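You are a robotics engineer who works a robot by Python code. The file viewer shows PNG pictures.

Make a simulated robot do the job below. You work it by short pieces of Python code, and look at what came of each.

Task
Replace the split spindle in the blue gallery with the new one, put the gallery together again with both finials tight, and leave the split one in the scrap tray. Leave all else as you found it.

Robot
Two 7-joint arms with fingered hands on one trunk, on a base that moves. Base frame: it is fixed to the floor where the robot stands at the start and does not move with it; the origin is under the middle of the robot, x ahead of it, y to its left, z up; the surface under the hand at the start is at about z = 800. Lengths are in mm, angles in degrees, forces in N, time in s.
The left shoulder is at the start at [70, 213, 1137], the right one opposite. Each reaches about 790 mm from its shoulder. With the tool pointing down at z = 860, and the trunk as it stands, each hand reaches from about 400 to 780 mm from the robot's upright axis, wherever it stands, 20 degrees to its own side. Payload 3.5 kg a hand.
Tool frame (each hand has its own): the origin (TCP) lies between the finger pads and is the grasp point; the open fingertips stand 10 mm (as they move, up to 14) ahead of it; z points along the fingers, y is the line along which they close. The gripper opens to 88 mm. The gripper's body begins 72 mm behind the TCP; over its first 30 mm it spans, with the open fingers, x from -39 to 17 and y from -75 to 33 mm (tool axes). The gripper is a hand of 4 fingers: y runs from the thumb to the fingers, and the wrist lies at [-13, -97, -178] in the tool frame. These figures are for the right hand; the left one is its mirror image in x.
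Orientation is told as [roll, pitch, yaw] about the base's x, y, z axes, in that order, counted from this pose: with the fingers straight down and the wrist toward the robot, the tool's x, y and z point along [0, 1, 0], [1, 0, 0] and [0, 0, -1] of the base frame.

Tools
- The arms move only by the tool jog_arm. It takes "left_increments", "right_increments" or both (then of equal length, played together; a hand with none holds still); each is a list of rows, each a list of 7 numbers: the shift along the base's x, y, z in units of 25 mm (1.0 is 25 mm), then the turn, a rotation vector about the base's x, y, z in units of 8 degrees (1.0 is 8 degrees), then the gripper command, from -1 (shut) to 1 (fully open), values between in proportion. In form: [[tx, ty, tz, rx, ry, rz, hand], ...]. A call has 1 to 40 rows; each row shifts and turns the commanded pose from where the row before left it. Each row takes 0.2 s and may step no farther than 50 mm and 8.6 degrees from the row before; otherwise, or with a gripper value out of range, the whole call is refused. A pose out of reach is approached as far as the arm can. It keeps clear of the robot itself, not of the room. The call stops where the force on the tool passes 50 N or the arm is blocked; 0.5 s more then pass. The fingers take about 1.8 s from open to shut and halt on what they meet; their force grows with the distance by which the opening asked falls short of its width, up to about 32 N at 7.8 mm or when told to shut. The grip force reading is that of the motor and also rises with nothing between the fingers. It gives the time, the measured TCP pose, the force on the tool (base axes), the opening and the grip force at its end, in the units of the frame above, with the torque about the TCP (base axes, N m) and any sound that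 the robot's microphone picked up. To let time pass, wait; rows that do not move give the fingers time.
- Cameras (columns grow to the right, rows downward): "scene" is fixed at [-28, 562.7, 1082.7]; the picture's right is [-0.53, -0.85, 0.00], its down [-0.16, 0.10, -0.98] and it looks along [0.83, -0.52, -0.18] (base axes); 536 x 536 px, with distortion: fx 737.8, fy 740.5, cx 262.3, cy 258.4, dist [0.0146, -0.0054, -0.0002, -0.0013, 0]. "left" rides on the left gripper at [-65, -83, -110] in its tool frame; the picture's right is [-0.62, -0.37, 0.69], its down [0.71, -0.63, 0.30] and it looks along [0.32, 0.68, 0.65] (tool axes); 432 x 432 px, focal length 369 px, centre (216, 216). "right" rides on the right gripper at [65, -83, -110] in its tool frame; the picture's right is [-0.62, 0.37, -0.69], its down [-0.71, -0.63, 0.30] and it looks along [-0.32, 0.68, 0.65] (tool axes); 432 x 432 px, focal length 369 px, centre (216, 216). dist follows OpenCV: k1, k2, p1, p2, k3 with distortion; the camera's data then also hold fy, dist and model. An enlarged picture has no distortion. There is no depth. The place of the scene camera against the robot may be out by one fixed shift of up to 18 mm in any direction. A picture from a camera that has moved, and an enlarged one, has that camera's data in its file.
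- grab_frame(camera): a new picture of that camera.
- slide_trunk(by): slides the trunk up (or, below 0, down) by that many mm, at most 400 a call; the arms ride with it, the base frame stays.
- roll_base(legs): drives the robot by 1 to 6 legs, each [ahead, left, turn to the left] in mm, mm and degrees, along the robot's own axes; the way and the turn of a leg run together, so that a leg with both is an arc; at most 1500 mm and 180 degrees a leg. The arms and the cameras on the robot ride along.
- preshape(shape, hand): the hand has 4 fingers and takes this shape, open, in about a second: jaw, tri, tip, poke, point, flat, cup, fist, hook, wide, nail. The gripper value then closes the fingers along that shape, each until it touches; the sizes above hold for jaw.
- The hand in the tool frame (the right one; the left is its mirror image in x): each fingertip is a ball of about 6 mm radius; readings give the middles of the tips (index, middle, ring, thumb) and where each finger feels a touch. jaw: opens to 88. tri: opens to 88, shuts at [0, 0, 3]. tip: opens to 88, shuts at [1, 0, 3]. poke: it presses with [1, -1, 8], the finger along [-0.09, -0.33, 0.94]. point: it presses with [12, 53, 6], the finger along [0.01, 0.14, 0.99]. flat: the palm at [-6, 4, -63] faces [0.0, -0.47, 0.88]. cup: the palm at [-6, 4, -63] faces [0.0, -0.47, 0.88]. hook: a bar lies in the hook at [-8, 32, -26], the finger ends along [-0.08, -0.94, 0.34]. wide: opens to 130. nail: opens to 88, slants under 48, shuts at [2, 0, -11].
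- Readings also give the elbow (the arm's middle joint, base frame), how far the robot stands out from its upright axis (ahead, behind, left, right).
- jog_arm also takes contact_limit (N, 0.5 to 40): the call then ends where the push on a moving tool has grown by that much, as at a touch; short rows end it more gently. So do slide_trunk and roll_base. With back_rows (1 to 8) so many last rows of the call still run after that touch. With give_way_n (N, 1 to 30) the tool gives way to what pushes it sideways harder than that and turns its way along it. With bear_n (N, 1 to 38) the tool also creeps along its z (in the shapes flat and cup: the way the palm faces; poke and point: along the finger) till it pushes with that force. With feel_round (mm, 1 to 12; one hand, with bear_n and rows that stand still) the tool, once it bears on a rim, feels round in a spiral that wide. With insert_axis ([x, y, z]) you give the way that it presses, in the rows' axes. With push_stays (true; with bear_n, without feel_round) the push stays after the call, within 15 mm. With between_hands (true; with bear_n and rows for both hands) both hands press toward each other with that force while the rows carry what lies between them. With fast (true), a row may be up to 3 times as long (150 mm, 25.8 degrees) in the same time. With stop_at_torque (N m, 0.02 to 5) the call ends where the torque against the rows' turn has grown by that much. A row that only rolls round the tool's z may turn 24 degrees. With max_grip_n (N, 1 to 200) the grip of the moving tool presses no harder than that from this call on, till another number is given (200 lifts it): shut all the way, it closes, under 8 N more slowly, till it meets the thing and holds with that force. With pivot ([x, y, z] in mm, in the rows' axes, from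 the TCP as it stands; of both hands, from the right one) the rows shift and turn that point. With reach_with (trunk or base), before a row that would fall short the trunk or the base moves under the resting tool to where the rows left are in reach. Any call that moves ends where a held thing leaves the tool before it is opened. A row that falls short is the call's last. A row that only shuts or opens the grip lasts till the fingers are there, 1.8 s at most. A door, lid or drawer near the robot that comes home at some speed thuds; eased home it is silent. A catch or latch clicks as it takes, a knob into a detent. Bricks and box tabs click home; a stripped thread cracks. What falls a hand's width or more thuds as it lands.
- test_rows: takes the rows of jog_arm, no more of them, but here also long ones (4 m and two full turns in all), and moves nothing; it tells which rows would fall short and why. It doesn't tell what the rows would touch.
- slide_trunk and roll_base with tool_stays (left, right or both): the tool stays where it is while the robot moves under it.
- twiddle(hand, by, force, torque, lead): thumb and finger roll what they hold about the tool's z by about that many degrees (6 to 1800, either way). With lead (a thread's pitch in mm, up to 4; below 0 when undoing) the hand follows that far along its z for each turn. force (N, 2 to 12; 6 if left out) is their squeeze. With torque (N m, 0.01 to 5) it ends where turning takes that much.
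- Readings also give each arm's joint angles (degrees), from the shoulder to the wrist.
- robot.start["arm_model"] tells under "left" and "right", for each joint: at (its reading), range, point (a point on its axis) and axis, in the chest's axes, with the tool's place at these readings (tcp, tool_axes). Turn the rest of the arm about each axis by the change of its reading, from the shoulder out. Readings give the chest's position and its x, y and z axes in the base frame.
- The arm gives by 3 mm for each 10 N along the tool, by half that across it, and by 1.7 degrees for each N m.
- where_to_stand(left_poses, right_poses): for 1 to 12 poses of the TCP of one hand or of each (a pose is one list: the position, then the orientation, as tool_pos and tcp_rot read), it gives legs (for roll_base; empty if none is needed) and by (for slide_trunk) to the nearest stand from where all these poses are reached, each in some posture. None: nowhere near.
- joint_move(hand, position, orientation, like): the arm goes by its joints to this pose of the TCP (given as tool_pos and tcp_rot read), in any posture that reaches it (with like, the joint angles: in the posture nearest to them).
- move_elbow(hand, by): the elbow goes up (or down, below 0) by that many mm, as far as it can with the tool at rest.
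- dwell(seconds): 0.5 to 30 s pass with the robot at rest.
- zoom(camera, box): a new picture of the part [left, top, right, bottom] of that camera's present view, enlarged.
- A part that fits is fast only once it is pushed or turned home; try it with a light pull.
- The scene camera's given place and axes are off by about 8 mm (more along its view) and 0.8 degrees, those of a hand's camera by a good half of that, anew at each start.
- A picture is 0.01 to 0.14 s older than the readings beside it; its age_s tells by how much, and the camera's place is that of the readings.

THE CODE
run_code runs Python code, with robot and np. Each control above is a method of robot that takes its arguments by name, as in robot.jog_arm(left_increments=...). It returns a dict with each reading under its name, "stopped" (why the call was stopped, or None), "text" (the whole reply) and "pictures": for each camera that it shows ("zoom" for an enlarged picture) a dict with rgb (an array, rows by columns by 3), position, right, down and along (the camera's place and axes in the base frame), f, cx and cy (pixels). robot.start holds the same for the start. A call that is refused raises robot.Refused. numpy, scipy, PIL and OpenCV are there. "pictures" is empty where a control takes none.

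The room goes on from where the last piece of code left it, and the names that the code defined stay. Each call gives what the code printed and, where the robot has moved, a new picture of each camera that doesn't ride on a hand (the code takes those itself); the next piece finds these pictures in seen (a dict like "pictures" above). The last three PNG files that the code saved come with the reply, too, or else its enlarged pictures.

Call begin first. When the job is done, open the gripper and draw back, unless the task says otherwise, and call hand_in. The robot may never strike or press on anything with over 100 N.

Request:
begin()

```text
The code runs in /workdir/runs/start0.
clock: 0.0
left_tool_pos: [384.3, 410.8, 980.7]
left_tcp_rot: [-0.1, 0.1, 0.1]
left_ft_force: [0.3, -0.8, -0.1]
left_moment: [0.02, 0.02, 0.02]
left_opening: 87.4
left_grasp_force: 0.0
left_shape: jaw
left_fingertips: [[-4.7, 49.5, 2.6], [9.1, 49.9, 2.7], [22.9, 50.4, -0.3], [0.0, -50.6, 1.2]]
left_joint angles: [154.2, 8.7, -57.3, 129.3, -45.4, -0.5, -40.1]
left_elbow: [209.5, 281.8, 1390.2]
right_tool_pos: [445.0, 35.3, 1087.3]
right_tcp_rot: [-0.1, 0.0, -0.2]
right_ft_force: [-0.3, 0.0, -0.1]
right_moment: [-0.03, 0.0, 0.01]
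right_opening: 87.6
right_grasp_force: 0.1
right_shape: jaw
right_fingertips: [[4.6, 48.6, 2.6], [-8.6, 50.2, 2.9], [-22.9, 49.4, -0.1], [0.0, -50.7, 1.1]]
right_joint angles: [150.6, -0.4, 65.2, 106.8, 59.7, -15.6, 16.2]
right_elbow: [224.5, -183.7, 1387.4]
trunk travel left (down, up): [-700.0, 140.0]
robot x, y, heading: [-2.7, 0.3, -0.2]
stands out: [508.0, 265.0, 476.0, 274.0]
chest position: [2.9, 2.2, 1137.2]
chest axes: [[1.0, 0.0, -0.0024], [0.0, 1.0, -0.0014], [0.0024, 0.0014, 1.0]]
at 0 s; pictures: scene
```

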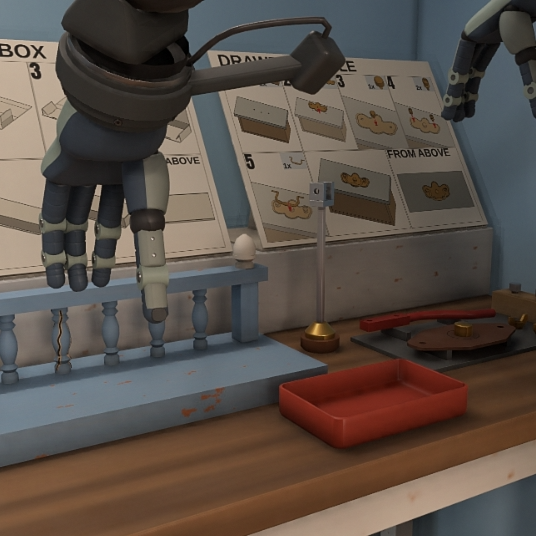

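```python
from PIL import Image
import numpy as np
print(robot.start.keys())
print(robot.start['arm_model'])
def save(p,name,scale=1):
    im=Image.fromarray(p['rgb'])
    if scale!=1: im=im.resize((int(im.width*scale),int(im.height*scale)),Image.LANCZOS)
    im.save(name)
for c in ['left','right']:
    r=robot.grab_frame(camera=c)
    p=r['pictures'][c]
    print({k:v for k,v in p.items() if k!='rgb'})
    save(p,c+'.png',2)
print(r.keys())
```

```text
dict_keys(['stopped', 'text', 'clock', 'left_tool_pos', 'left_tcp_rot', 'left_ft_force', 'left_moment', 'left_opening', 'left_grasp_force', 'left_shape', 'left_fingertips', 'left_joint angles', 'left_elbow', 'right_tool_pos', 'right_tcp_rot', 'right_ft_force', 'right_moment', 'right_opening', 'right_grasp_force', 'right_shape', 'right_fingertips', 'right_joint angles', 'right_elbow', 'trunk travel left (down, up)', 'robot x, y, heading', 'stands out', 'chest position', 'chest axes', 'pictures', 'arm_model'])
{'left': {'at': [154.25, 8.66, -57.34, 129.28, -45.38, -0.5, -40.08], 'range': [[-66.0, 170.0], [-23.0, 147.0], [-147.0, 147.0], [2.0, 144.0], [-84.0, 84.0], [-115.0, 115.0], [-172.0, 172.0]], 'point': [[67.3, 143.9, 0.5], [67.3, 211.3, 0.6], [105.1, 224.6, 79.5], [205.9, 279.5, 253.7], [237.5, 420.0, 82.8], [281.6, 420.5, 25.5], [314.9, 420.6, -18.3]], 'axis': [[0.0, -1.0, -0.0014], [-0.9017, -0.0006, 0.4324], [-0.4274, -0.1494, -0.8916], [-0.7942, 0.5332, 0.2914], [0.6042, 0.6428, 0.4708], [0.5125, -0.766, 0.388], [-0.6048, -0.0013, 0.7964]], 'slides': [False, False, False, False, False, False, False], 'tcp': [379.1, 408.2, -152.0], 'tool_axes': [[0.0003, 1.0, 0.0018], [1.0, -0.0003, 0.0037], [0.0037, 0.0018, -1.0]]}, 'right': {'at': [150.57, -0.4, 65.23, 106.78, 59.72, -15.65, 16.22], 'range': [[-66.0, 170.0], [-23.0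, 147.0], [-147.0, 147.0], [2.0, 144.0], [-84.0, 84.0], [-115.0, 115.0], [-172.0, 172.0]], 'point': [[67.3, -146.9, 0.1], [67.3, -214.4, 0.0], [110.6, -213.9, 77.2], [222.1, -186.4, 251.3], [284.3, 13.6, 173.5], [341.3, 19.2, 129.4], [374.6, 19.2, 85.6]], 'axis': [[0.0, -1.0, -0.0014], [0.8721, 0.0007, -0.4893], [0.4893, 0.0058, 0.8721], [-0.7933, 0.4183, 0.4423], [-0.573, -0.2678, -0.7746], [0.2225, -0.9604, 0.1674], [0.605, 0.0014, -0.7962]], 'slides': [False, False, False, False, False, False, False], 'tcp': [438.9, 32.1, -48.0], 'tool_axes': [[-0.0001, 1.0, 0.0017], [1.0, 0.0001, 0.004], [0.004, 0.0017, -1.0]]}}
{'position': array([ 301.6,  346.3, 1090.8]), 'right': array([-0.3688, -0.6214, -0.6912]), 'down': array([-0.6299,  0.714 , -0.3056]), 'along': array([ 0.6835,  0.3228, -0.6548]), 'f': 368.7, 'cx': 216.0, 'cy': 216.0, 'age_s': 0.125}
{'position': array([ 360.2,  101. , 1196.2]), 'right': array([ 0.3684, -0.6182,  0.6944]), 'down': array([-0.6291, -0.7157, -0.3034]), 'along': array([ 0.6845, -0.3251, -0.6525]), 'f': 368.7, 'cx': 216.0, 'cy': 216.0, 'age_s': 0.121}
dict_keys(['stopped', 'text', 'taken', 'pictures'])
at 0 s; pictures: left.png, right.png
```

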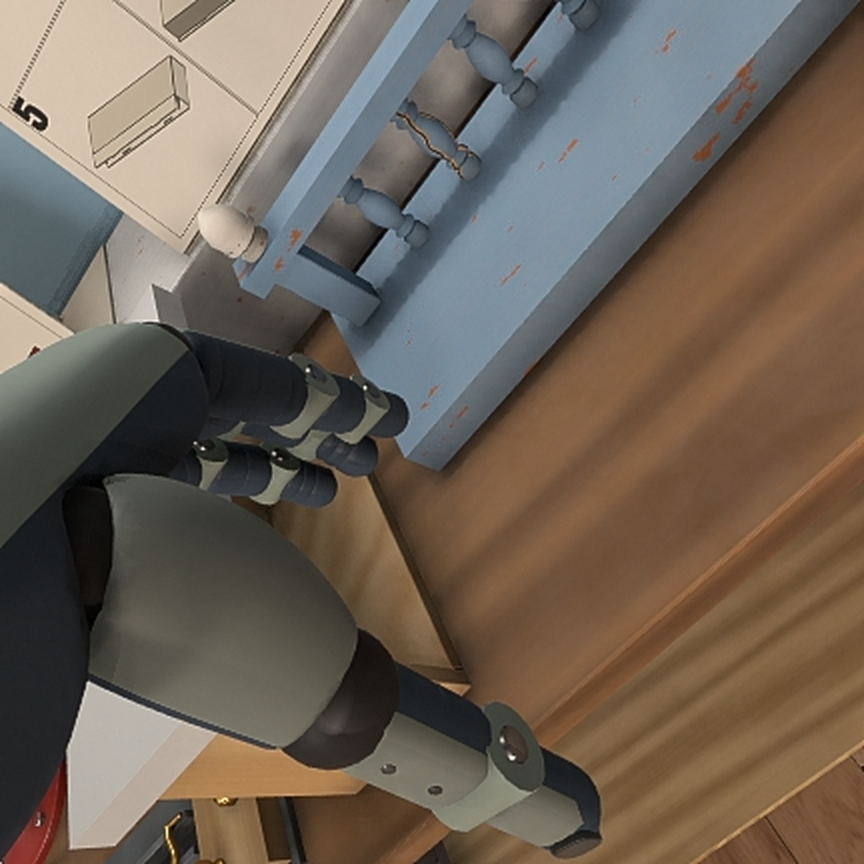

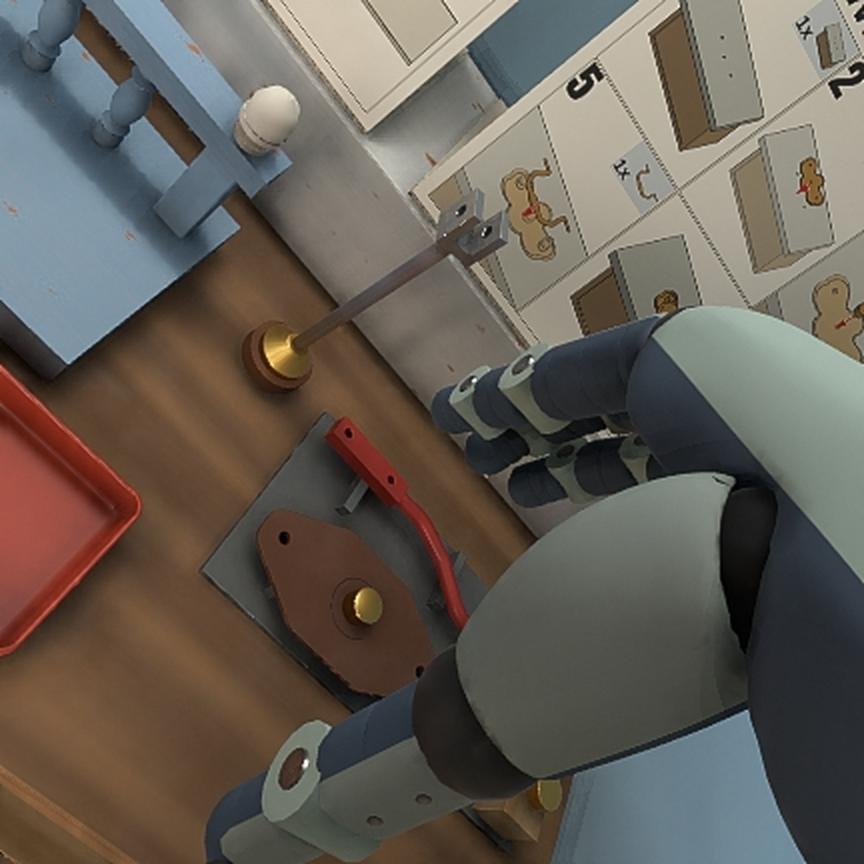

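```python
import cv2, time
from scipy.spatial.transform import Rotation as Rot
R0=np.array([[0,1,0],[1,0,0],[0,0,-1.]]).T
def rpy2R(r): return Rot.from_euler('xyz',r,degrees=True).as_matrix()@R0
def R2rpy(R): return Rot.from_matrix(R@R0.T).as_euler('xyz',degrees=True)
S={'last':robot.start}
grip={'left':1.0,'right':1.0}
def upd(r):
    if 'left_tool_pos' in r: S['last']=r
    return r
def pos(h): return np.array(S['last'][h+'_tool_pos'],float)
def rot(h): return rpy2R(S['last'][h+'_tcp_rot'])
def brief(h,r=None):
    r=r or S['last']
    print(h,'t',r['clock'],'stop',r['stopped'],'pos',r[h+'_tool_pos'],'rot',r[h+'_tcp_rot'],'F',r[h+'_ft_force'],'M',r[h+'_moment'],'open',r[h+'_opening'],'gf',r[h+'_grasp_force'])
def rows_to(h,p=None,R=None,g=None,step=30,astep=7,n=None):
    p0=pos(h);Rc=rot(h)
    d=np.zeros(3) if p is None else np.array(p,float)-p0
    rv=np.zeros(3) if R is None else Rot.from_matrix(R@Rc.T).as_rotvec(degrees=True)
    if g is None: g=grip[h]
    if n is None: n=max(1,int(np.ceil(max(np.linalg.norm(d)/step,np.linalg.norm(rv)/astep))))
    return [list(d/n/25)+list(rv/n/8)+[g] for _ in range(n)]
def jog(h,rows,**kw):
    rows=[[float(x) for x in r] for r in rows]
    r=robot.jog_arm(**{h+'_increments':rows},**kw); upd(r); grip[h]=rows[-1][6]
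    return r
def move(h,p=None,rpy=None,R=None,g=None,step=30,astep=7,n=None,q=False,**kw):
    if rpy is not None: R=rpy2R(rpy)
    r=jog(h,rows_to(h,p,R,g,step,astep,n),**kw)
    if not q: brief(h)
    return r
def rel(h,d,**kw): return move(h,pos(h)+np.array(d,float),**kw)
def test(h,p=None,rpy=None,R=None):
    if rpy is not None: R=rpy2R(rpy)
    r=robot.test_rows(**{h+'_increments':[[float(x) for x in rr] for rr in rows_to(h,p,R)]}); print(r['text']); return r
def proj(p,X):
    d=np.array(X,float)-p['position']; z=d@p['along']
    return np.stack([p['cx']+p['f']*(d@p['right'])/z,p['cy']+p.get('fy',p['f'])*(d@p['down'])/z],-1)
def ray(p,u,v):
    d=np.array(p['along'])+np.array(p['right'])*(u-p['cx'])/p['f']+np.array(p['down'])*(v-p['cy'])/p.get('fy',p['f'])
    return np.array(p['position'],float),d/np.linalg.norm(d)
def onz(p,u,v,z):
    o,d=ray(p,u,v); return o+d*(z-o[2])/d[2]
def tri(obs):
    A=np.zeros((3,3));b=np.zeros(3)
    for p,u,v in obs:
        o,d=ray(p,u,v);M=np.eye(3)-np.outer(d,d);A+=M;b+=M@o
    X=np.linalg.solve(A,b)
    res=[np.linalg.norm(np.cross(X-ray(p,u,v)[0],ray(p,u,v)[1])) for p,u,v in obs]
    return X,np.round(res,1)
def grab(c): return robot.grab_frame(camera=c)['pictures'][c]
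def zoom(c,box):
    r=robot.zoom(camera=c,box=[int(b) for b in box]); return list(r['pictures'].values())[0]
def upright(p,size=900,f=None,along=None,up=(0,0,1)):
    a=np.array(p['along'] if along is None else along,float);a/=np.linalg.norm(a)
    r=np.cross(a,up);r/=np.linalg.norm(r);d=np.cross(a,r)
    f=f or p['f']*size/p['rgb'].shape[1]/1.25
    K2=np.array([[f,0,size/2],[0,f,size/2],[0,0,1]]);K1=np.array([[p['f'],0,p['cx']],[0,p.get('fy',p['f']),p['cy']],[0,0,1]])
    H=K1@np.array([p['right'],p['down'],p['along']])@np.array([r,d,a]).T@np.linalg.inv(K2)
    im=cv2.warpPerspective(p['rgb'],H,(size,size),flags=cv2.INTER_CUBIC|cv2.WARP_INVERSE_MAP)
    return dict(rgb=im,position=np.array(p['position']),right=r,down=d,along=a,f=f,cx=size/2,cy=size/2)
P={}
P['l0']=upright(grab('left'));P['r0']=upright(grab('right'))
rel('left',[-40,40,150])
P['l1']=upright(grab('left'));save(P['l1'],'a.png')
print(seen['scene'].keys() if 'scene' in seen else None)
```

```text
left t 2.5 stop None pos [342.8, 449.4, 1132.4] rot [-0.1, 0.1, 0.1] F [0.5, -0.4, -0.1] M [0.01, 0.02, 0.01] open 87.4 gf 0.1
dict_keys(['position', 'right', 'down', 'along', 'f', 'cx', 'cy', 'fy', 'dist', 'model', 'age_s', 'rgb'])
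at 2 s; pictures: scene, a.png
```

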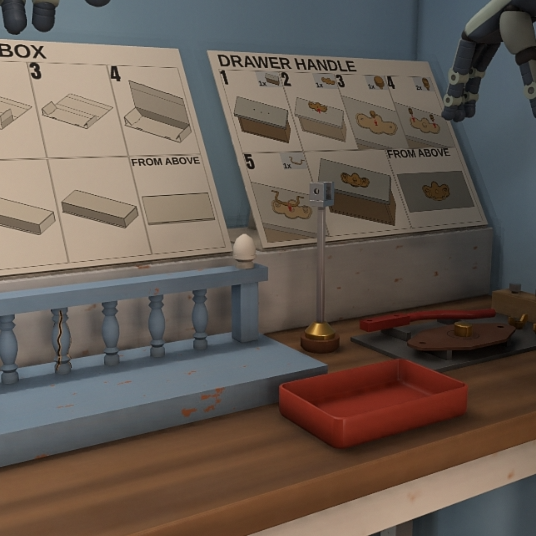

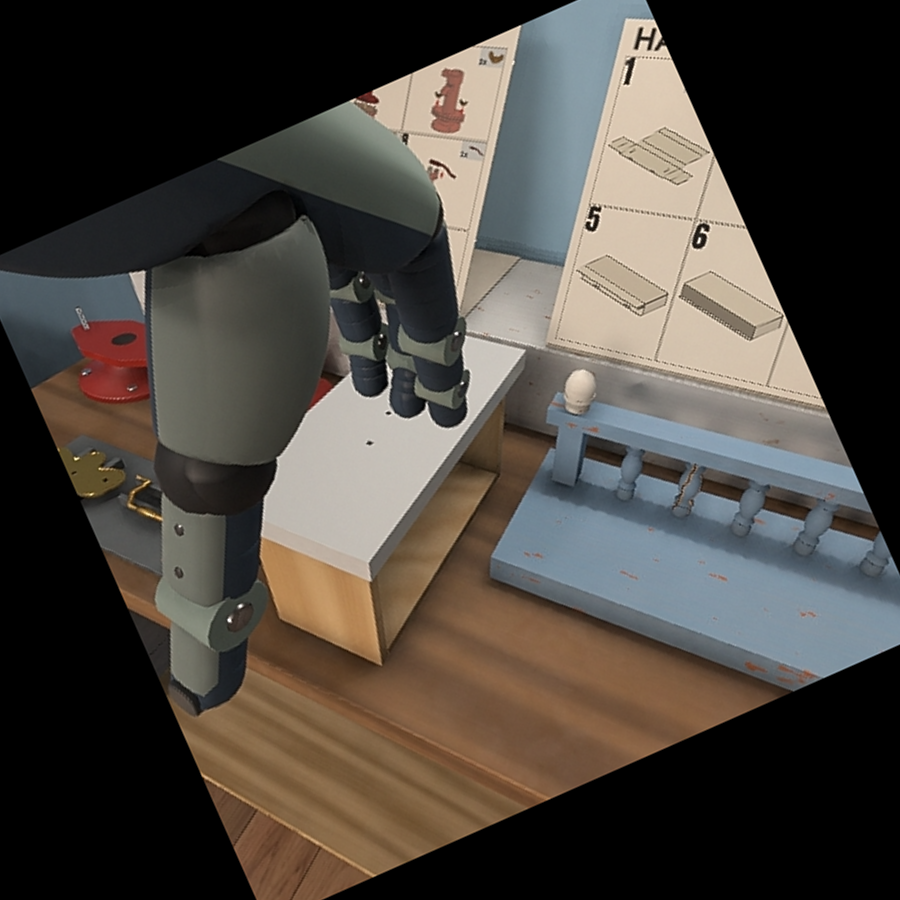

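```python
move('left',[300,450,1230],rpy=[0,0,35])
P['l2']=upright(grab('left'));save(P['l2'],'a.png')
move('left',[330,400,1230],rpy=[0,0,-25])
P['l3']=upright(grab('left'));save(P['l3'],'b.png')
P['r1']=upright(grab('right'));save(P['r1'],'c.png')
```

```text
left t 4.0 stop None pos [300.1, 449.7, 1231.3] rot [0.0, 0.1, 34.9] F [0.1, -0.4, 0.4] M [-0.02, -0.03, -0.04] open 87.4 gf 0.1
left t 5.9 stop None pos [323.7, 412.7, 1227.1] rot [0.1, 0.1, -11.2] F [-0.2, -0.4, -0.3] M [-0.02, 0.02, -0.01] open 87.4 gf 0.1
at 6 s; pictures: scene, a.png, b.png, c.png
```

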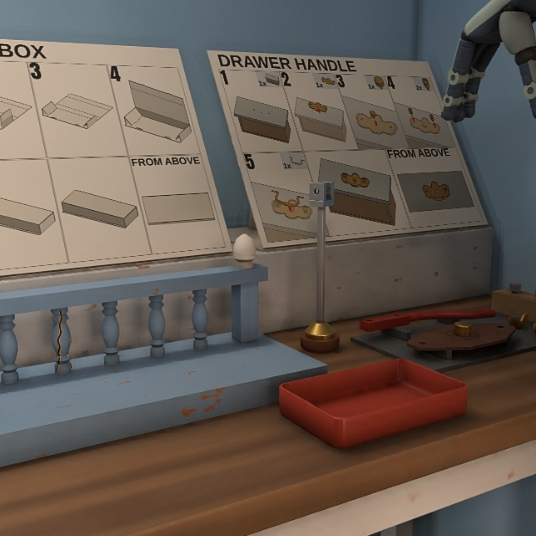

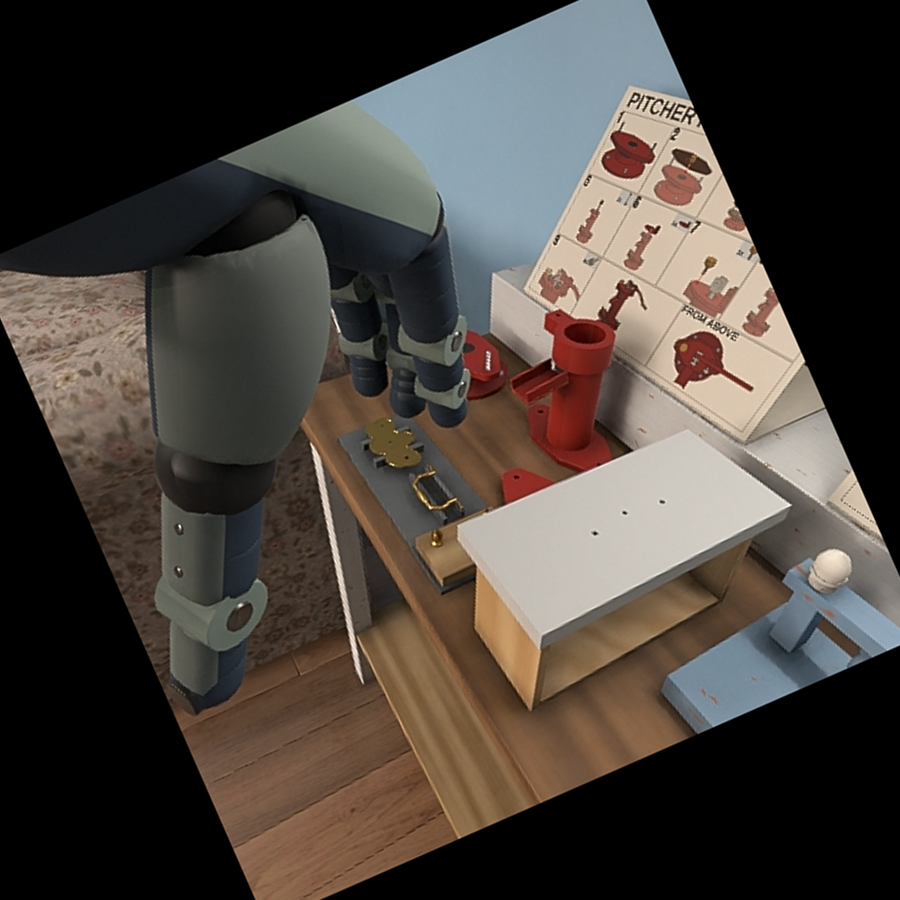

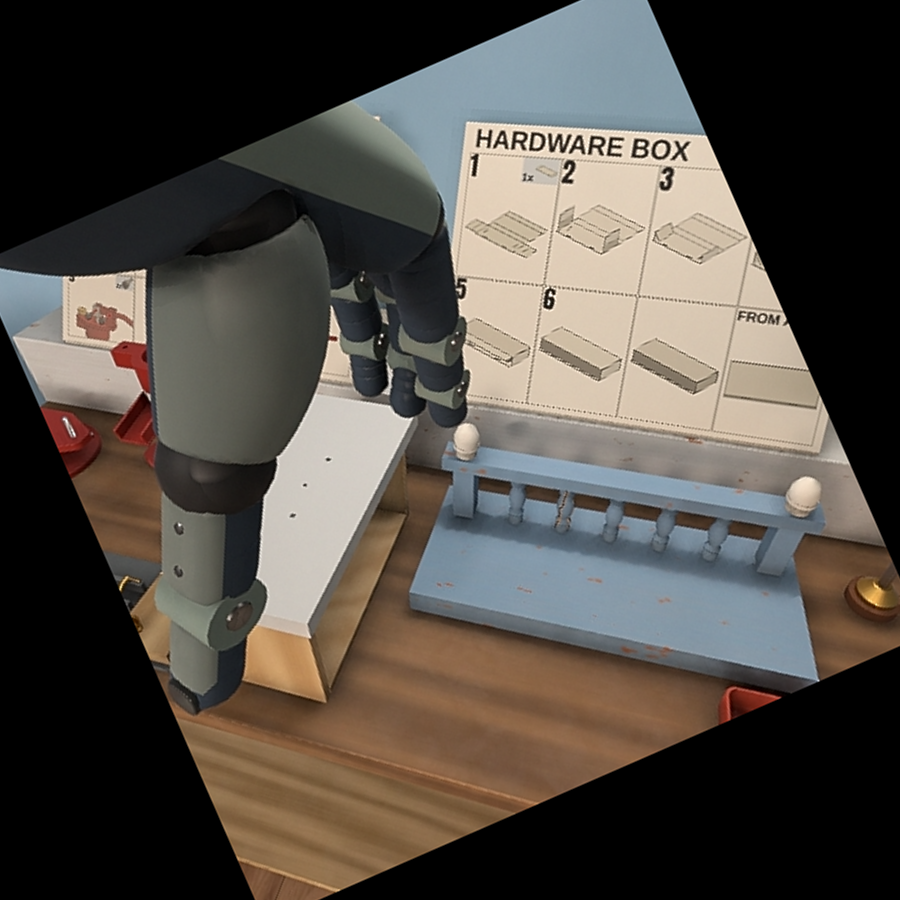

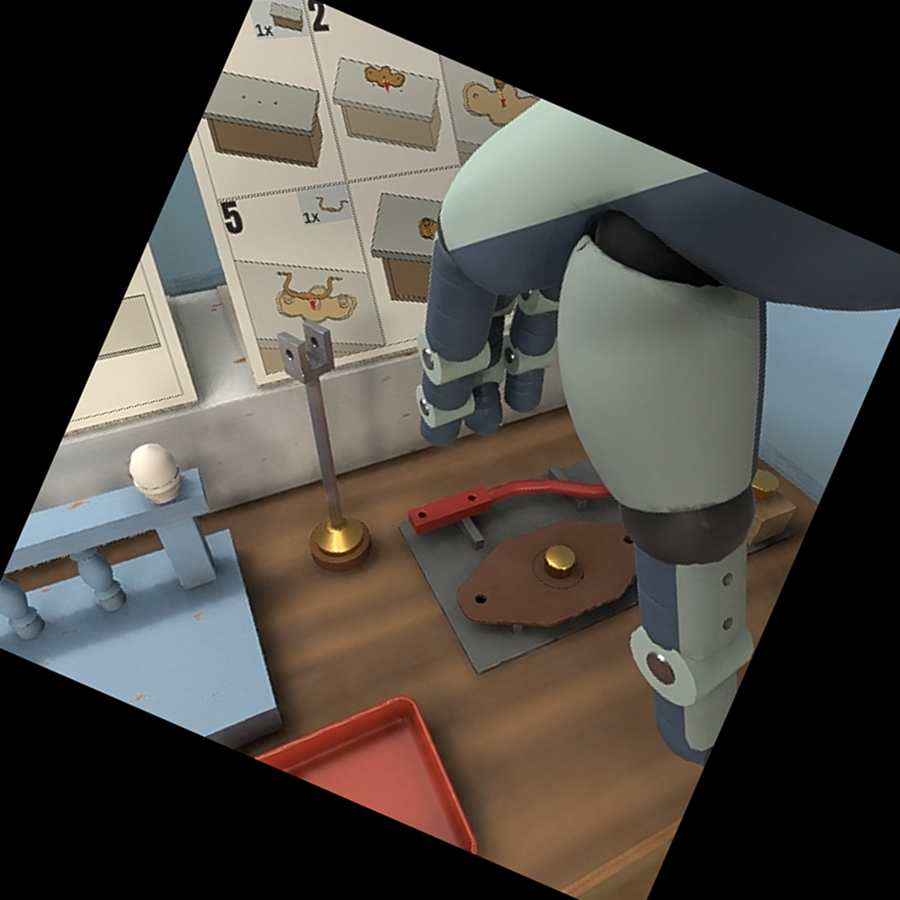

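```python
print(S['last']['text'])
move('right',[400,-40,1150],rpy=[0,0,-30])
P['r2']=upright(grab('right'));save(P['r2'],'a.png')
move('right',[340,0,1150],rpy=[0,15,20])
P['r3']=upright(grab('right'));save(P['r3'],'b.png')
z=zoom('scene',[330,230,536,436]);save(z,'c.png')
```

```text
clock: 5.9
left_tool_pos: [323.7, 412.7, 1227.1]
left_tcp_rot: [0.1, 0.1, -11.2]
left_ft_force: [-0.2, -0.4, -0.3]
left_moment: [-0.02, 0.02, -0.01]
left_opening: 87.4
left_grasp_force: 0.1
left_shape: jaw
left_fingertips: [[-4.7, 49.5, 2.6], [9.1, 49.9, 2.7], [22.9, 50.4, -0.3], [0.0, -50.6, 1.2]]
left_joint angles: [170.5, -3.6, -81.1, 101.5, -82.8, -42.4, -13.7]
left_elbow: [125.4, 222.2, 1427.8]
left hand out of reach, approached as far as the arm can: row 8 (row 8: joint 1, 5 at its end (1 is at the shoulder); short by 5.0 mm and 6.0 degrees)
right_tool_pos: [445.2, 35.0, 1087.2]
right_tcp_rot: [-0.1, 0.1, -0.2]
right_ft_force: [-0.5, -0.7, 0.3]
right_moment: [0.01, -0.03, 0.01]
right_opening: 87.6
right_grasp_force: 0.1
right_shape: jaw
right_fingertips: [[4.6, 48.6, 2.6], [-8.6, 50.2, 2.9], [-22.9, 49.4, -0.1], [0.0, -50.7, 1.1]]
right_joint angles: [150.5, -0.4, 65.1, 106.7, 59.7, -15.7, 16.1]
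right_elbow: [225.5, -184.0, 1387.1]
left joints allow a turn about the tool's z of: [0.0, -30.0]
trunk travel left (down, up): [-700.0, 140.0]
robot x, y, heading: [-2.7, 0.3, -0.2]
stands out: [508.0, 265.0, 486.0, 274.0]
chest position: [2.6, 2.3, 1137.3]
chest axes: [[1.0, 0.0, -0.0021], [0.0, 1.0, -0.0014], [0.0021, 0.0014, 1.0]]
right t 7.9 stop None pos [399.1, -41.5, 1148.7] rot [0.2, 0.1, -30.0] F [-0.3, -0.5, 0.4] M [0.01, 0.02, -0.02] open 87.6 gf 0.0
right t 9.8 stop None pos [338.7, -0.3, 1151.4] rot [-0.1, 14.8, 20.4] F [0.1, -0.3, 0.0] M [0.02, -0.02, 0.03] open 87.6 gf 0.1
at 10 s; pictures: scene, a.png, b.png, c.png
```

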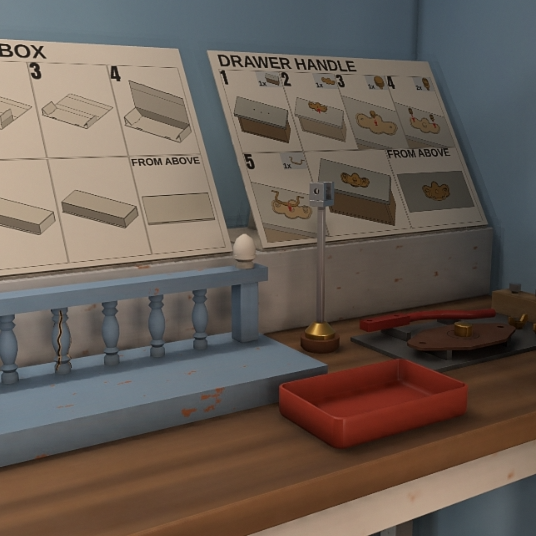

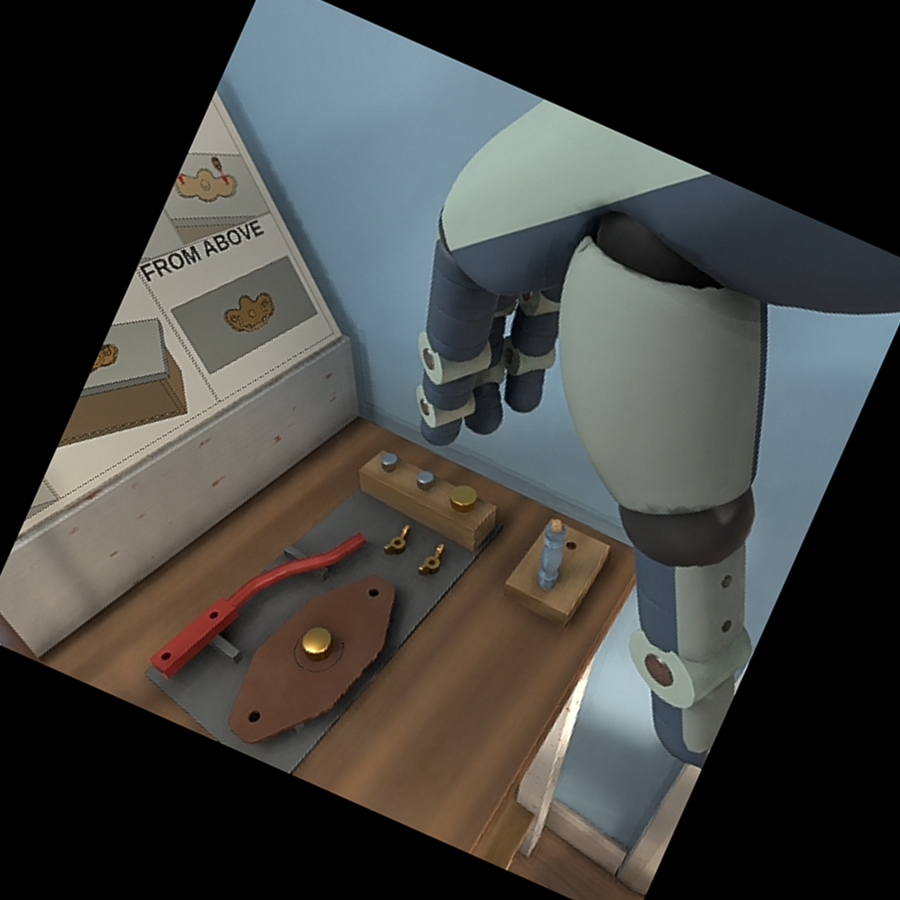

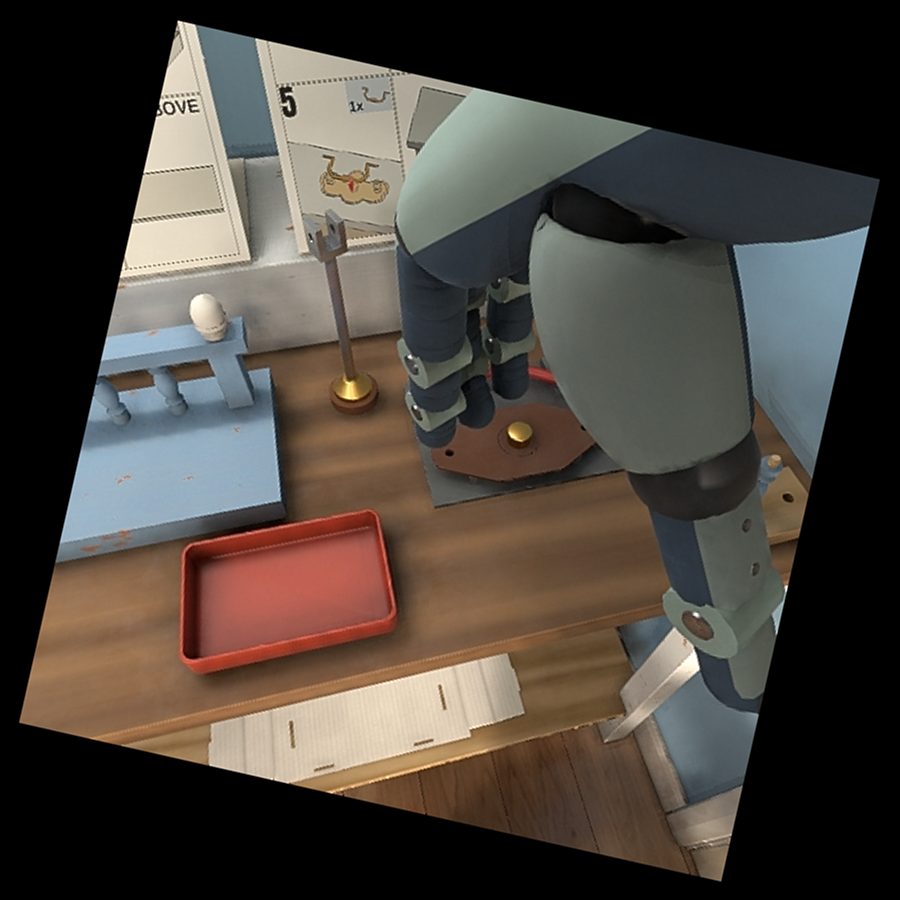

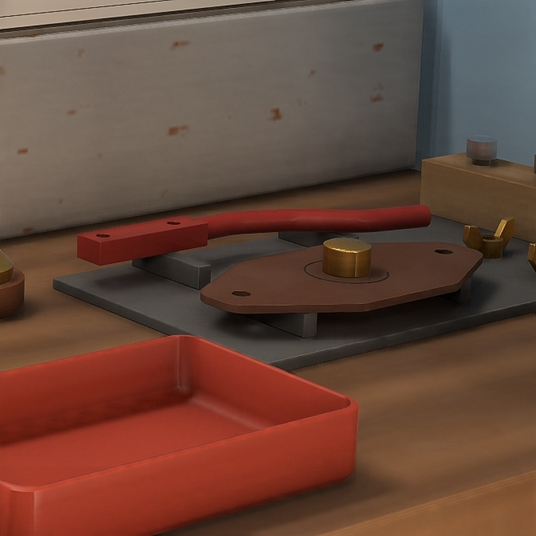

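```python
print('R finial top', tri([(P['r1'],151,446),(P['r3'],203,294),(P['l3'],807,478)]))
print('L finial top', tri([(P['l1'],581,370),(P['l3'],466,424),(P['l2'],835,550)]))
print('new spindle top',tri([(P['r2'],557,522),(P['r3'],776,459)]))
print('block hole',tri([(P['r2'],571,545),(P['r3'],788,497)]))
print('base FL corner top',tri([(P['l1'],491,559),(P['l3'],411,592),(P['l2'],663,685)]))
print('base FR corner top',tri([(P['r1'],277,708),(P['r3'],284,503),(P['l3'],818,680)]))
print('base BR corner top',tri([(P['r1'],230,531),(P['r3'],271,369)]))
print('rod top',tri([(P['r1'],315,325),(P['r3'],333,213)]))
print('drawer front corner',tri([(P['l1'],371,567),(P['l3'],307,622),(P['l2'],541,633)]))
print('drawer back corner',tri([(P['l1'],525,350),(P['l3'],417,418),(P['l2'],790,506)]))
for uv in [(186,545),(377,512),(397,620),(190,667)]: print('tray',onz(P['r3'],*uv,830))
for uv in [(130,742),(660,607)]: print('bench edge',onz(P['r3'],*uv,800))
for uv in [(358,417),(633,548),(45,655)]: print('bench corner',onz(P['r2'],*uv,800))
for uv in [(516,525),(463,531),(562,531),(608,541),(660,551),(709,560),(770,570)]: print('spindle feet',onz(P['l3'],*uv,830))
```

```text
R finial top (array([708.96242557, 148.19840456, 945.90100233]), array([4.3, 3.7, 2.3]))
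L finial top (array([690.73287691, 469.70797824, 961.78369097]), array([2.3, 2.9, 3.9]))
new spindle top (array([ 474.02394201, -255.41115103,  903.5864301 ]), array([1.3, 1.3]))
block hole (array([ 474.3167346 , -300.46164487,  832.59195704]), array([1.2, 1.2]))
base FL corner top (array([540.84240944, 481.74247295, 879.4895342 ]), array([2.3, 4.1, 1.9]))
base FR corner top (array([573.09990403, 120.04858858, 828.16225883]), array([2.1, 4.8, 6. ]))
base BR corner top (array([693.09864208, 116.01908   , 865.01704642]), array([1.1, 1.1]))
rod top (array([ 678.44406548,   35.85098951, 1020.4108125 ]), array([0.9, 0.9]))
drawer front corner (array([448.25823355, 527.97251225, 953.8221633 ]), array([4.3, 2.4, 3.8]))
drawer back corner (array([695.80791216, 519.78139685, 962.19075752]), array([0.3, 4.2, 4.1]))
tray [543.97896688 200.75350442 830.        ]
tray [539.60257671  44.56513892 830.        ]
tray [443.32082509  44.64721159 830.        ]
tray [442.56496707 195.84026455 830.        ]
bench edge [409.33873292 246.92096145 800.        ]
bench edge [ 417.46279593 -165.69410271  800.        ]
bench corner [ 786.91963433 -363.22629055  800.        ]
bench corner [ 433.16209695 -360.15065406  800.        ]
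bench corner [786.3162976   25.18992847 800.        ]
spindle feet [694.20179397 408.69442329 830.        ]
spindle feet [671.1257633  463.45918956 830.        ]
spindle feet [697.95997133 358.38721049 830.        ]
spindle feet [695.88384215 308.72255887 830.        ]
spindle feet [695.44826006 254.46270136 830.        ]
spindle feet [695.63719692 204.84668839 830.        ]
spindle feet [697.51147413 144.78552305 830.        ]
at 10 s; pictures: none, as the robot has not moved
```

```python
P['s_fin']=zoom('scene',[200,220,290,310]);save(P['s_fin'],'a.png',1.5)
P['s_sp']=zoom('scene',[0,270,130,400]);save(P['s_sp'],'b.png',1.5)
P['s_sp2']=zoom('scene',[130,230,270,370]);save(P['s_sp2'],'c.png',1.5)
print({k:v for k,v in P['s_fin'].items() if k!='rgb'})
```

```text
{'position': array([ -28. ,  562.7, 1082.7]), 'right': array([-0.5286, -0.8489,  0.    ]), 'down': array([-0.1562,  0.0973, -0.9829]), 'along': array([ 0.8344, -0.5196, -0.184 ]), 'f': 4397.2, 'cx': 371.0, 'cy': 228.5, 'age_s': 0.127}
at 10 s; pictures: a.png, b.png, c.png
```

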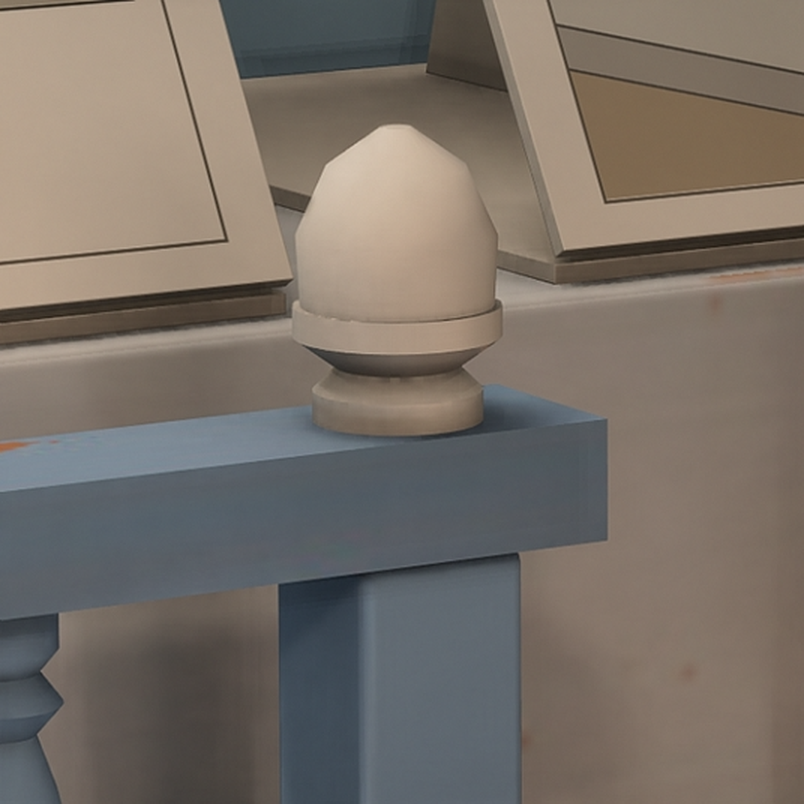

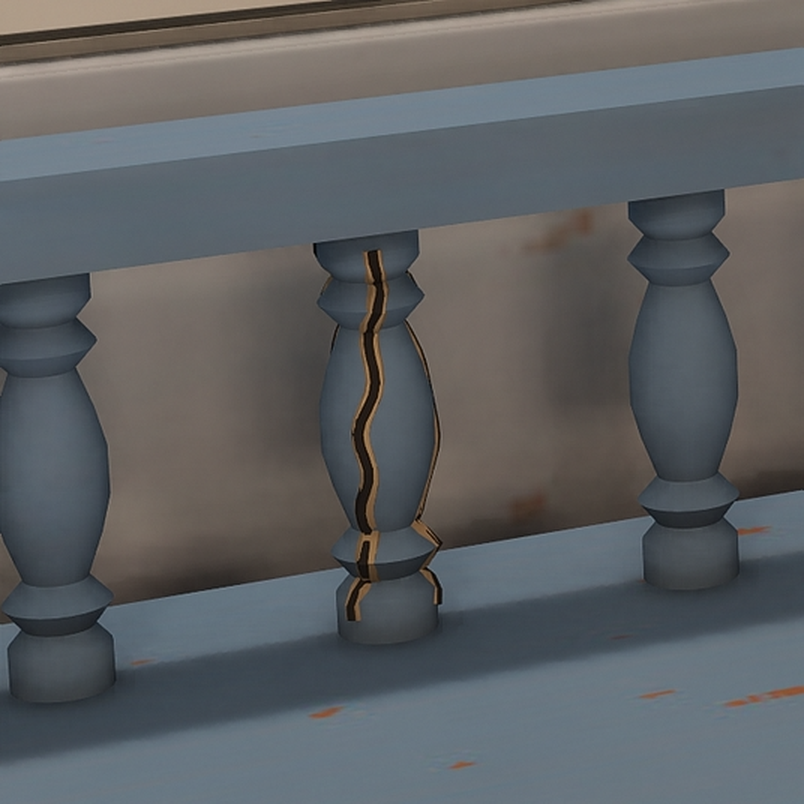

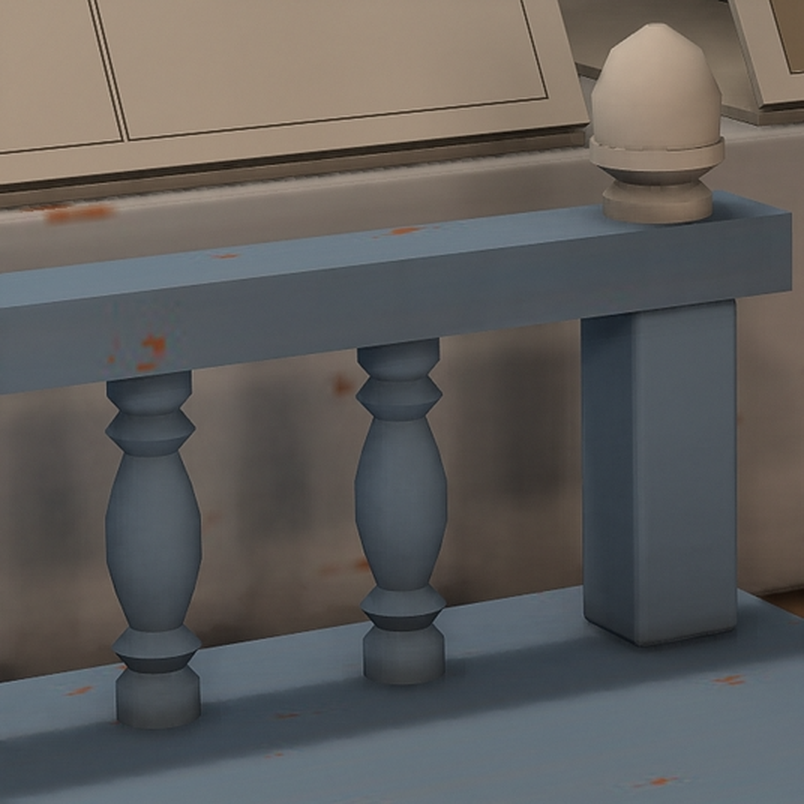

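```python
r=robot.where_to_stand(left_poses=[[690,465,945,0,0,0],[695,150,945,0,0,0],[693,305,915,0,0,0],[693,305,1000,0,0,0],[695,358,880,0,0,0],[600,440,860,0,0,0]],
 right_poses=[[695,150,945,0,0,0],[695,358,880,0,0,30],[474,-255,880,0,0,0],[490,120,830,0,0,20]])
print(r['text'])
r=robot.where_to_stand(right_poses=[[695,358,880,0,0,0],[695,358,940,0,0,0]])
print(r['text'])
r=robot.where_to_stand(left_poses=[[474,-255,880,0,0,-40]])
print(r['text'])
```

```text
legs: None
by: None
legs: [[150.0, 300.0, 0.0]]
by: 0.0
legs: [[75.0, 0.0, 0.0]]
by: 0.0
at 10 s; pictures: scene
```

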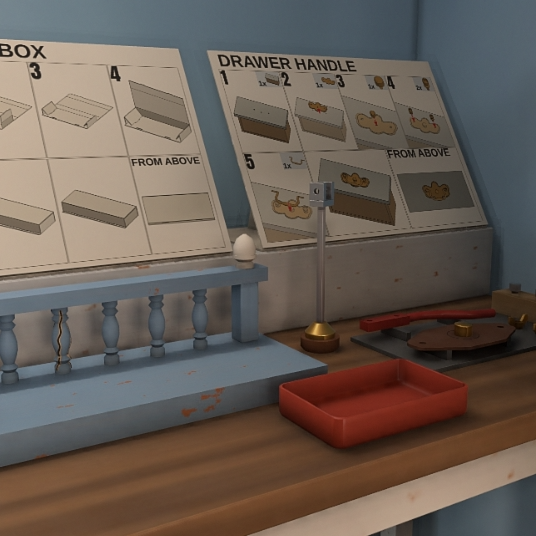

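```python
from scipy.optimize import least_squares
AM=robot.start['arm_model']
def fk(h,q):
    m=AM[h];R=np.eye(3);t=np.zeros(3);pts=[]
    for i in range(7):
        a=np.array(m['axis'][i]);a=a/np.linalg.norm(a);p=np.array(m['point'][i])
        pts.append(R@p+t)
        Ri=Rot.from_rotvec(a*np.radians(q[i]-m['at'][i])).as_matrix()
        t=t+R@(p-Ri@p);R=R@Ri
    return R@np.array(m['tcp'])+t,R@np.array(m['tool_axes']).T,pts
def ik(h,p,rpy,chest,q0=None,heading=0,tries=6):
    Rh=Rot.from_euler('z',heading,degrees=True).as_matrix()
    pt=Rh.T@(np.array(p,float)-chest);Rt=Rh.T@rpy2R(rpy);rg=np.array(AM[h]['range']);mid=rg.mean(1);half=(rg[:,1]-rg[:,0])/2
    def f(q):
        P_,R_,_=fk(h,q);return np.r_[P_-pt,5*Rot.from_matrix(R_@Rt.T).as_rotvec(degrees=True),0.5*((q-mid)/half)**3]
    best=None;rs=np.random.RandomState(0)
    for k in range(tries):
        s=np.array(q0 if q0 is not None else AM[h]['at'],float) if k==0 else mid+half*rs.uniform(-.8,.8,7)
        s=np.clip(s,rg[:,0]+.1,rg[:,1]-.1)
        o=least_squares(f,s,bounds=(rg[:,0],rg[:,1]),max_nfev=60)
        if best is None or o.cost<best.cost-1e-3: best=o
        if best.cost<0.3: break
    q=best.x;return np.round(q),round(np.linalg.norm(best.fun[:6]),1),round(np.min(np.minimum(q-rg[:,0],rg[:,1]-q))),np.round(Rh@fk(h,q)[2][3]+chest)
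print(fk('left',S['last']['left_joint angles'])[0]+S['last']['chest position'],pos('left'))
for ch in [(75,0,1137),(75,60,1137)]:
  print(ch)
  for p,r in [([690,465,945],[0,0,0]),([695,150,945],[0,0,0]),([693,305,915],[0,0,0]),([693,305,1000],[0,0,0]),([695,358,880],[0,0,0]),([600,440,860],[0,0,0]),([474,-255,880],[0,0,-40]),([490,120,830],[0,0,-20])]:
    print(p,r,ik('left',p,r,np.array(ch),tries=2))
```

```text
[ 320.09786771  411.79873453 1231.1934941 ] [ 323.8  412.6 1227. ]
(75, 0, 1137)
[690, 465, 945] [0, 0, 0] (array([122.,  23., -29.,  63., -33., -19.,  -9.]), np.float64(0.0), 46, array([ 380.,  341., 1258.]))
[695, 150, 945] [0, 0, 0] (array([132.,   0.,  12.,  89.,  12.,  -6.,  -0.]), np.float64(0.0), 23, array([ 380.,  207., 1315.]))
[693, 305, 915] [0, 0, 0] (array([128.,  10., -11.,  86., -11.,  -5., -10.]), np.float64(0.0), 33, array([ 387.,  269., 1294.]))
[693, 305, 1000] [0, 0, 0] (array([138.,   6., -16.,  86., -15., -15.,  -5.]), np.float64(0.0), 29, array([ 359.,  251., 1337.]))
[695, 358, 880] [0, 0, 0] (array([120.,  13., -18.,  79., -20.,  -4., -10.]), np.float64(0.0), 36, array([ 402.,  288., 1258.]))
[600, 440, 860] [0, 0, 0] (array([123.,  21., -33.,  92., -34.,   4., -22.]), np.float64(0.0), 44, array([ 380.,  334., 1266.]))
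[474, -255, 880] [0, 0, -40] (array([ 87., -23.,  90.,  72.,  66.,  32., -43.]), np.float64(0.0), 0, array([ 402.,   70., 1124.]))
[490, 120, 830] [0, 0, -20] (array([125.,  14.,  20., 131.,  10.,  38., -23.]), np.float64(0.0), 13, array([ 394.,  273., 1282.]))
(75, 60, 1137)
[690, 465, 945] [0, 0, 0] (array([128.,  18., -23.,  76., -23., -14., -13.]), np.float64(0.0), 41, array([ 377.,  373., 1287.]))
[695, 150, 945] [0, 0, 0] (array([129.,  -3.,  22.,  85.,  22.,  -7.,   1.]), np.float64(0.1), 20, array([ 386.,  247., 1304.]))
[693, 305, 915] [0, 0, 0] (array([129.,  12.,   5.,  90.,   6.,  -3., -12.]), np.float64(0.0), 35, array([ 385.,  330., 1298.]))
[693, 305, 1000] [0, 0, 0] (array([140.,   6.,  -3.,  90.,  -2., -13.,  -6.]), np.float64(0.0), 29, array([ 353.,  301., 1344.]))
[695, 358, 880] [0, 0, 0] (array([123.,   9., -11.,  85., -12.,  -1.,  -8.]), np.float64(0.0), 32, array([ 402.,  322., 1272.]))
[600, 440, 860] [0, 0, 0] (array([127.,  17., -26., 101., -26.,  10., -22.]), np.float64(0.0), 40, array([ 380.,  369., 1286.]))
[474, -255, 880] [0, 0, -40] (array([ 72., -23., 102.,  68.,  60.,  46., -64.]), np.float64(41.2), 0, array([ 392.,  130., 1063.]))
[490, 120, 830] [0, 0, -20] (array([122.,   5.,  32., 128.,  25.,  37.,  -7.]), np.float64(0.0), 16, array([ 406.,  282., 1273.]))
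at 10 s; pictures: none, as the robot has not moved
```

```python
print('leg R foot',onz(P['r3'],606,741,0),'leg L foot',onz(P['l2'],364,684,0))
print('shelf edge',[onz(P['r3'],620,717,z).round() for z in (150,200,250,300)])
print('wall',onz(P['r3'],668,810,0),onz(P['r2'],622,876,0))
print(S['last']['stands out'])
```

```text
leg R foot [ 440.31079435 -302.28845763    0.        ] leg L foot [ 454.09183569 1076.59965767    0.        ]
shelf edge [array([ 451., -299.,  150.]), array([ 443., -284.,  200.]), array([ 435., -269.,  250.]), array([ 426., -254.,  300.])]
wall [ 307.27949367 -368.72545619    0.        ] [ 295.64655023 -377.48414154    0.        ]
[411.0, 265.0, 486.0, 325.0]
at 10 s; pictures: none, as the robot has not moved
```

```python
move('left',[360,400,1130],rpy=[0,0,0])
move('right',[360,-100,1100],rpy=[0,0,10])
r=upd(robot.roll_base(legs=[[70,0,0]],contact_limit=10));print(r['stopped'],r['robot x, y, heading'])
move('left',[560,400,1040],rpy=[0,0,0])
P['a1']=grab('left');save(upright(P['a1']),'a.png')
print(S['last']['text'])
```

```text
left t 11.9 stop None pos [361.1, 399.7, 1132.1] rot [0.5, -0.1, 0.0] F [0.1, -1.1, -0.4] M [0.01, -0.01, 0.0] open 87.4 gf 0.0
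right t 13.2 stop stopped in row 4 (right hand): the arm was blocked (forearm on something outside); the commanded pose is now the measured one pos [353.0, -67.7, 1115.1] rot [-0.4, 4.8, 13.1] F [-0.3, 0.7, 0.3] M [0.01, 0.0, -0.01] open 87.6 gf 0.1
stopped in leg 1: the robot was blocked (the scanner: something stands in an arm's way); the commanded pose is now the measured one [12.4, 1.9, 0.1]
left t 17.7 stop None pos [559.1, 401.1, 1038.1] rot [0.1, 0.0, 0.0] F [-0.5, 0.0, -0.1] M [-0.01, -0.01, -0.04] open 87.4 gf 0.2
clock: 17.7
left_tool_pos: [559.1, 401.1, 1038.1]
left_tcp_rot: [0.1, 0.0, 0.0]
left_ft_force: [-0.5, 0.0, -0.1]
left_moment: [-0.01, -0.01, -0.04]
left_opening: 87.4
left_grasp_force: 0.2
left_shape: jaw
left_fingertips: [[-4.7, 49.5, 2.6], [9.1, 49.9, 2.7], [22.9, 50.4, -0.3], [0.0, -50.6, 1.2]]
left_joint angles: [135.5, -2.1, -56.5, 91.9, -56.3, -7.3, 0.3]
left_elbow: [297.1, 227.7, 1332.5]
right_tool_pos: [365.6, -68.9, 1115.4]
right_tcp_rot: [-0.4, 5.0, 13.1]
right_ft_force: [0.1, 1.1, -0.4]
right_moment: [-0.01, -0.01, -0.01]
right_opening: 87.6
right_grasp_force: 0.0
right_shape: jaw
right_fingertips: [[4.6, 48.6, 2.6], [-8.6, 50.2, 2.9], [-22.9, 49.4, -0.1], [0.0, -50.7, 1.1]]
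right_joint angles: [156.2, 29.3, 76.4, 132.0, 65.4, -23.0, 4.4]
right_elbow: [198.4, -332.6, 1380.7]
left joints allow a turn about the tool's z of: [50.0, -40.0]
the right forearm leant on something, up to 5 N
trunk travel left (down, up): [-700.0, 140.0]
robot x, y, heading: [12.4, 1.9, 0.1]
stands out: [611.0, 265.0, 451.0, 395.0]
chest position: [15.1, 1.5, 1135.8]
chest axes: [[1.0, -0.0001, -0.0032], [0.0001, 1.0, -0.0013], [0.0032, 0.0013, 1.0]]
stops so far: 2
at 18 s; pictures: scene, a.png
```

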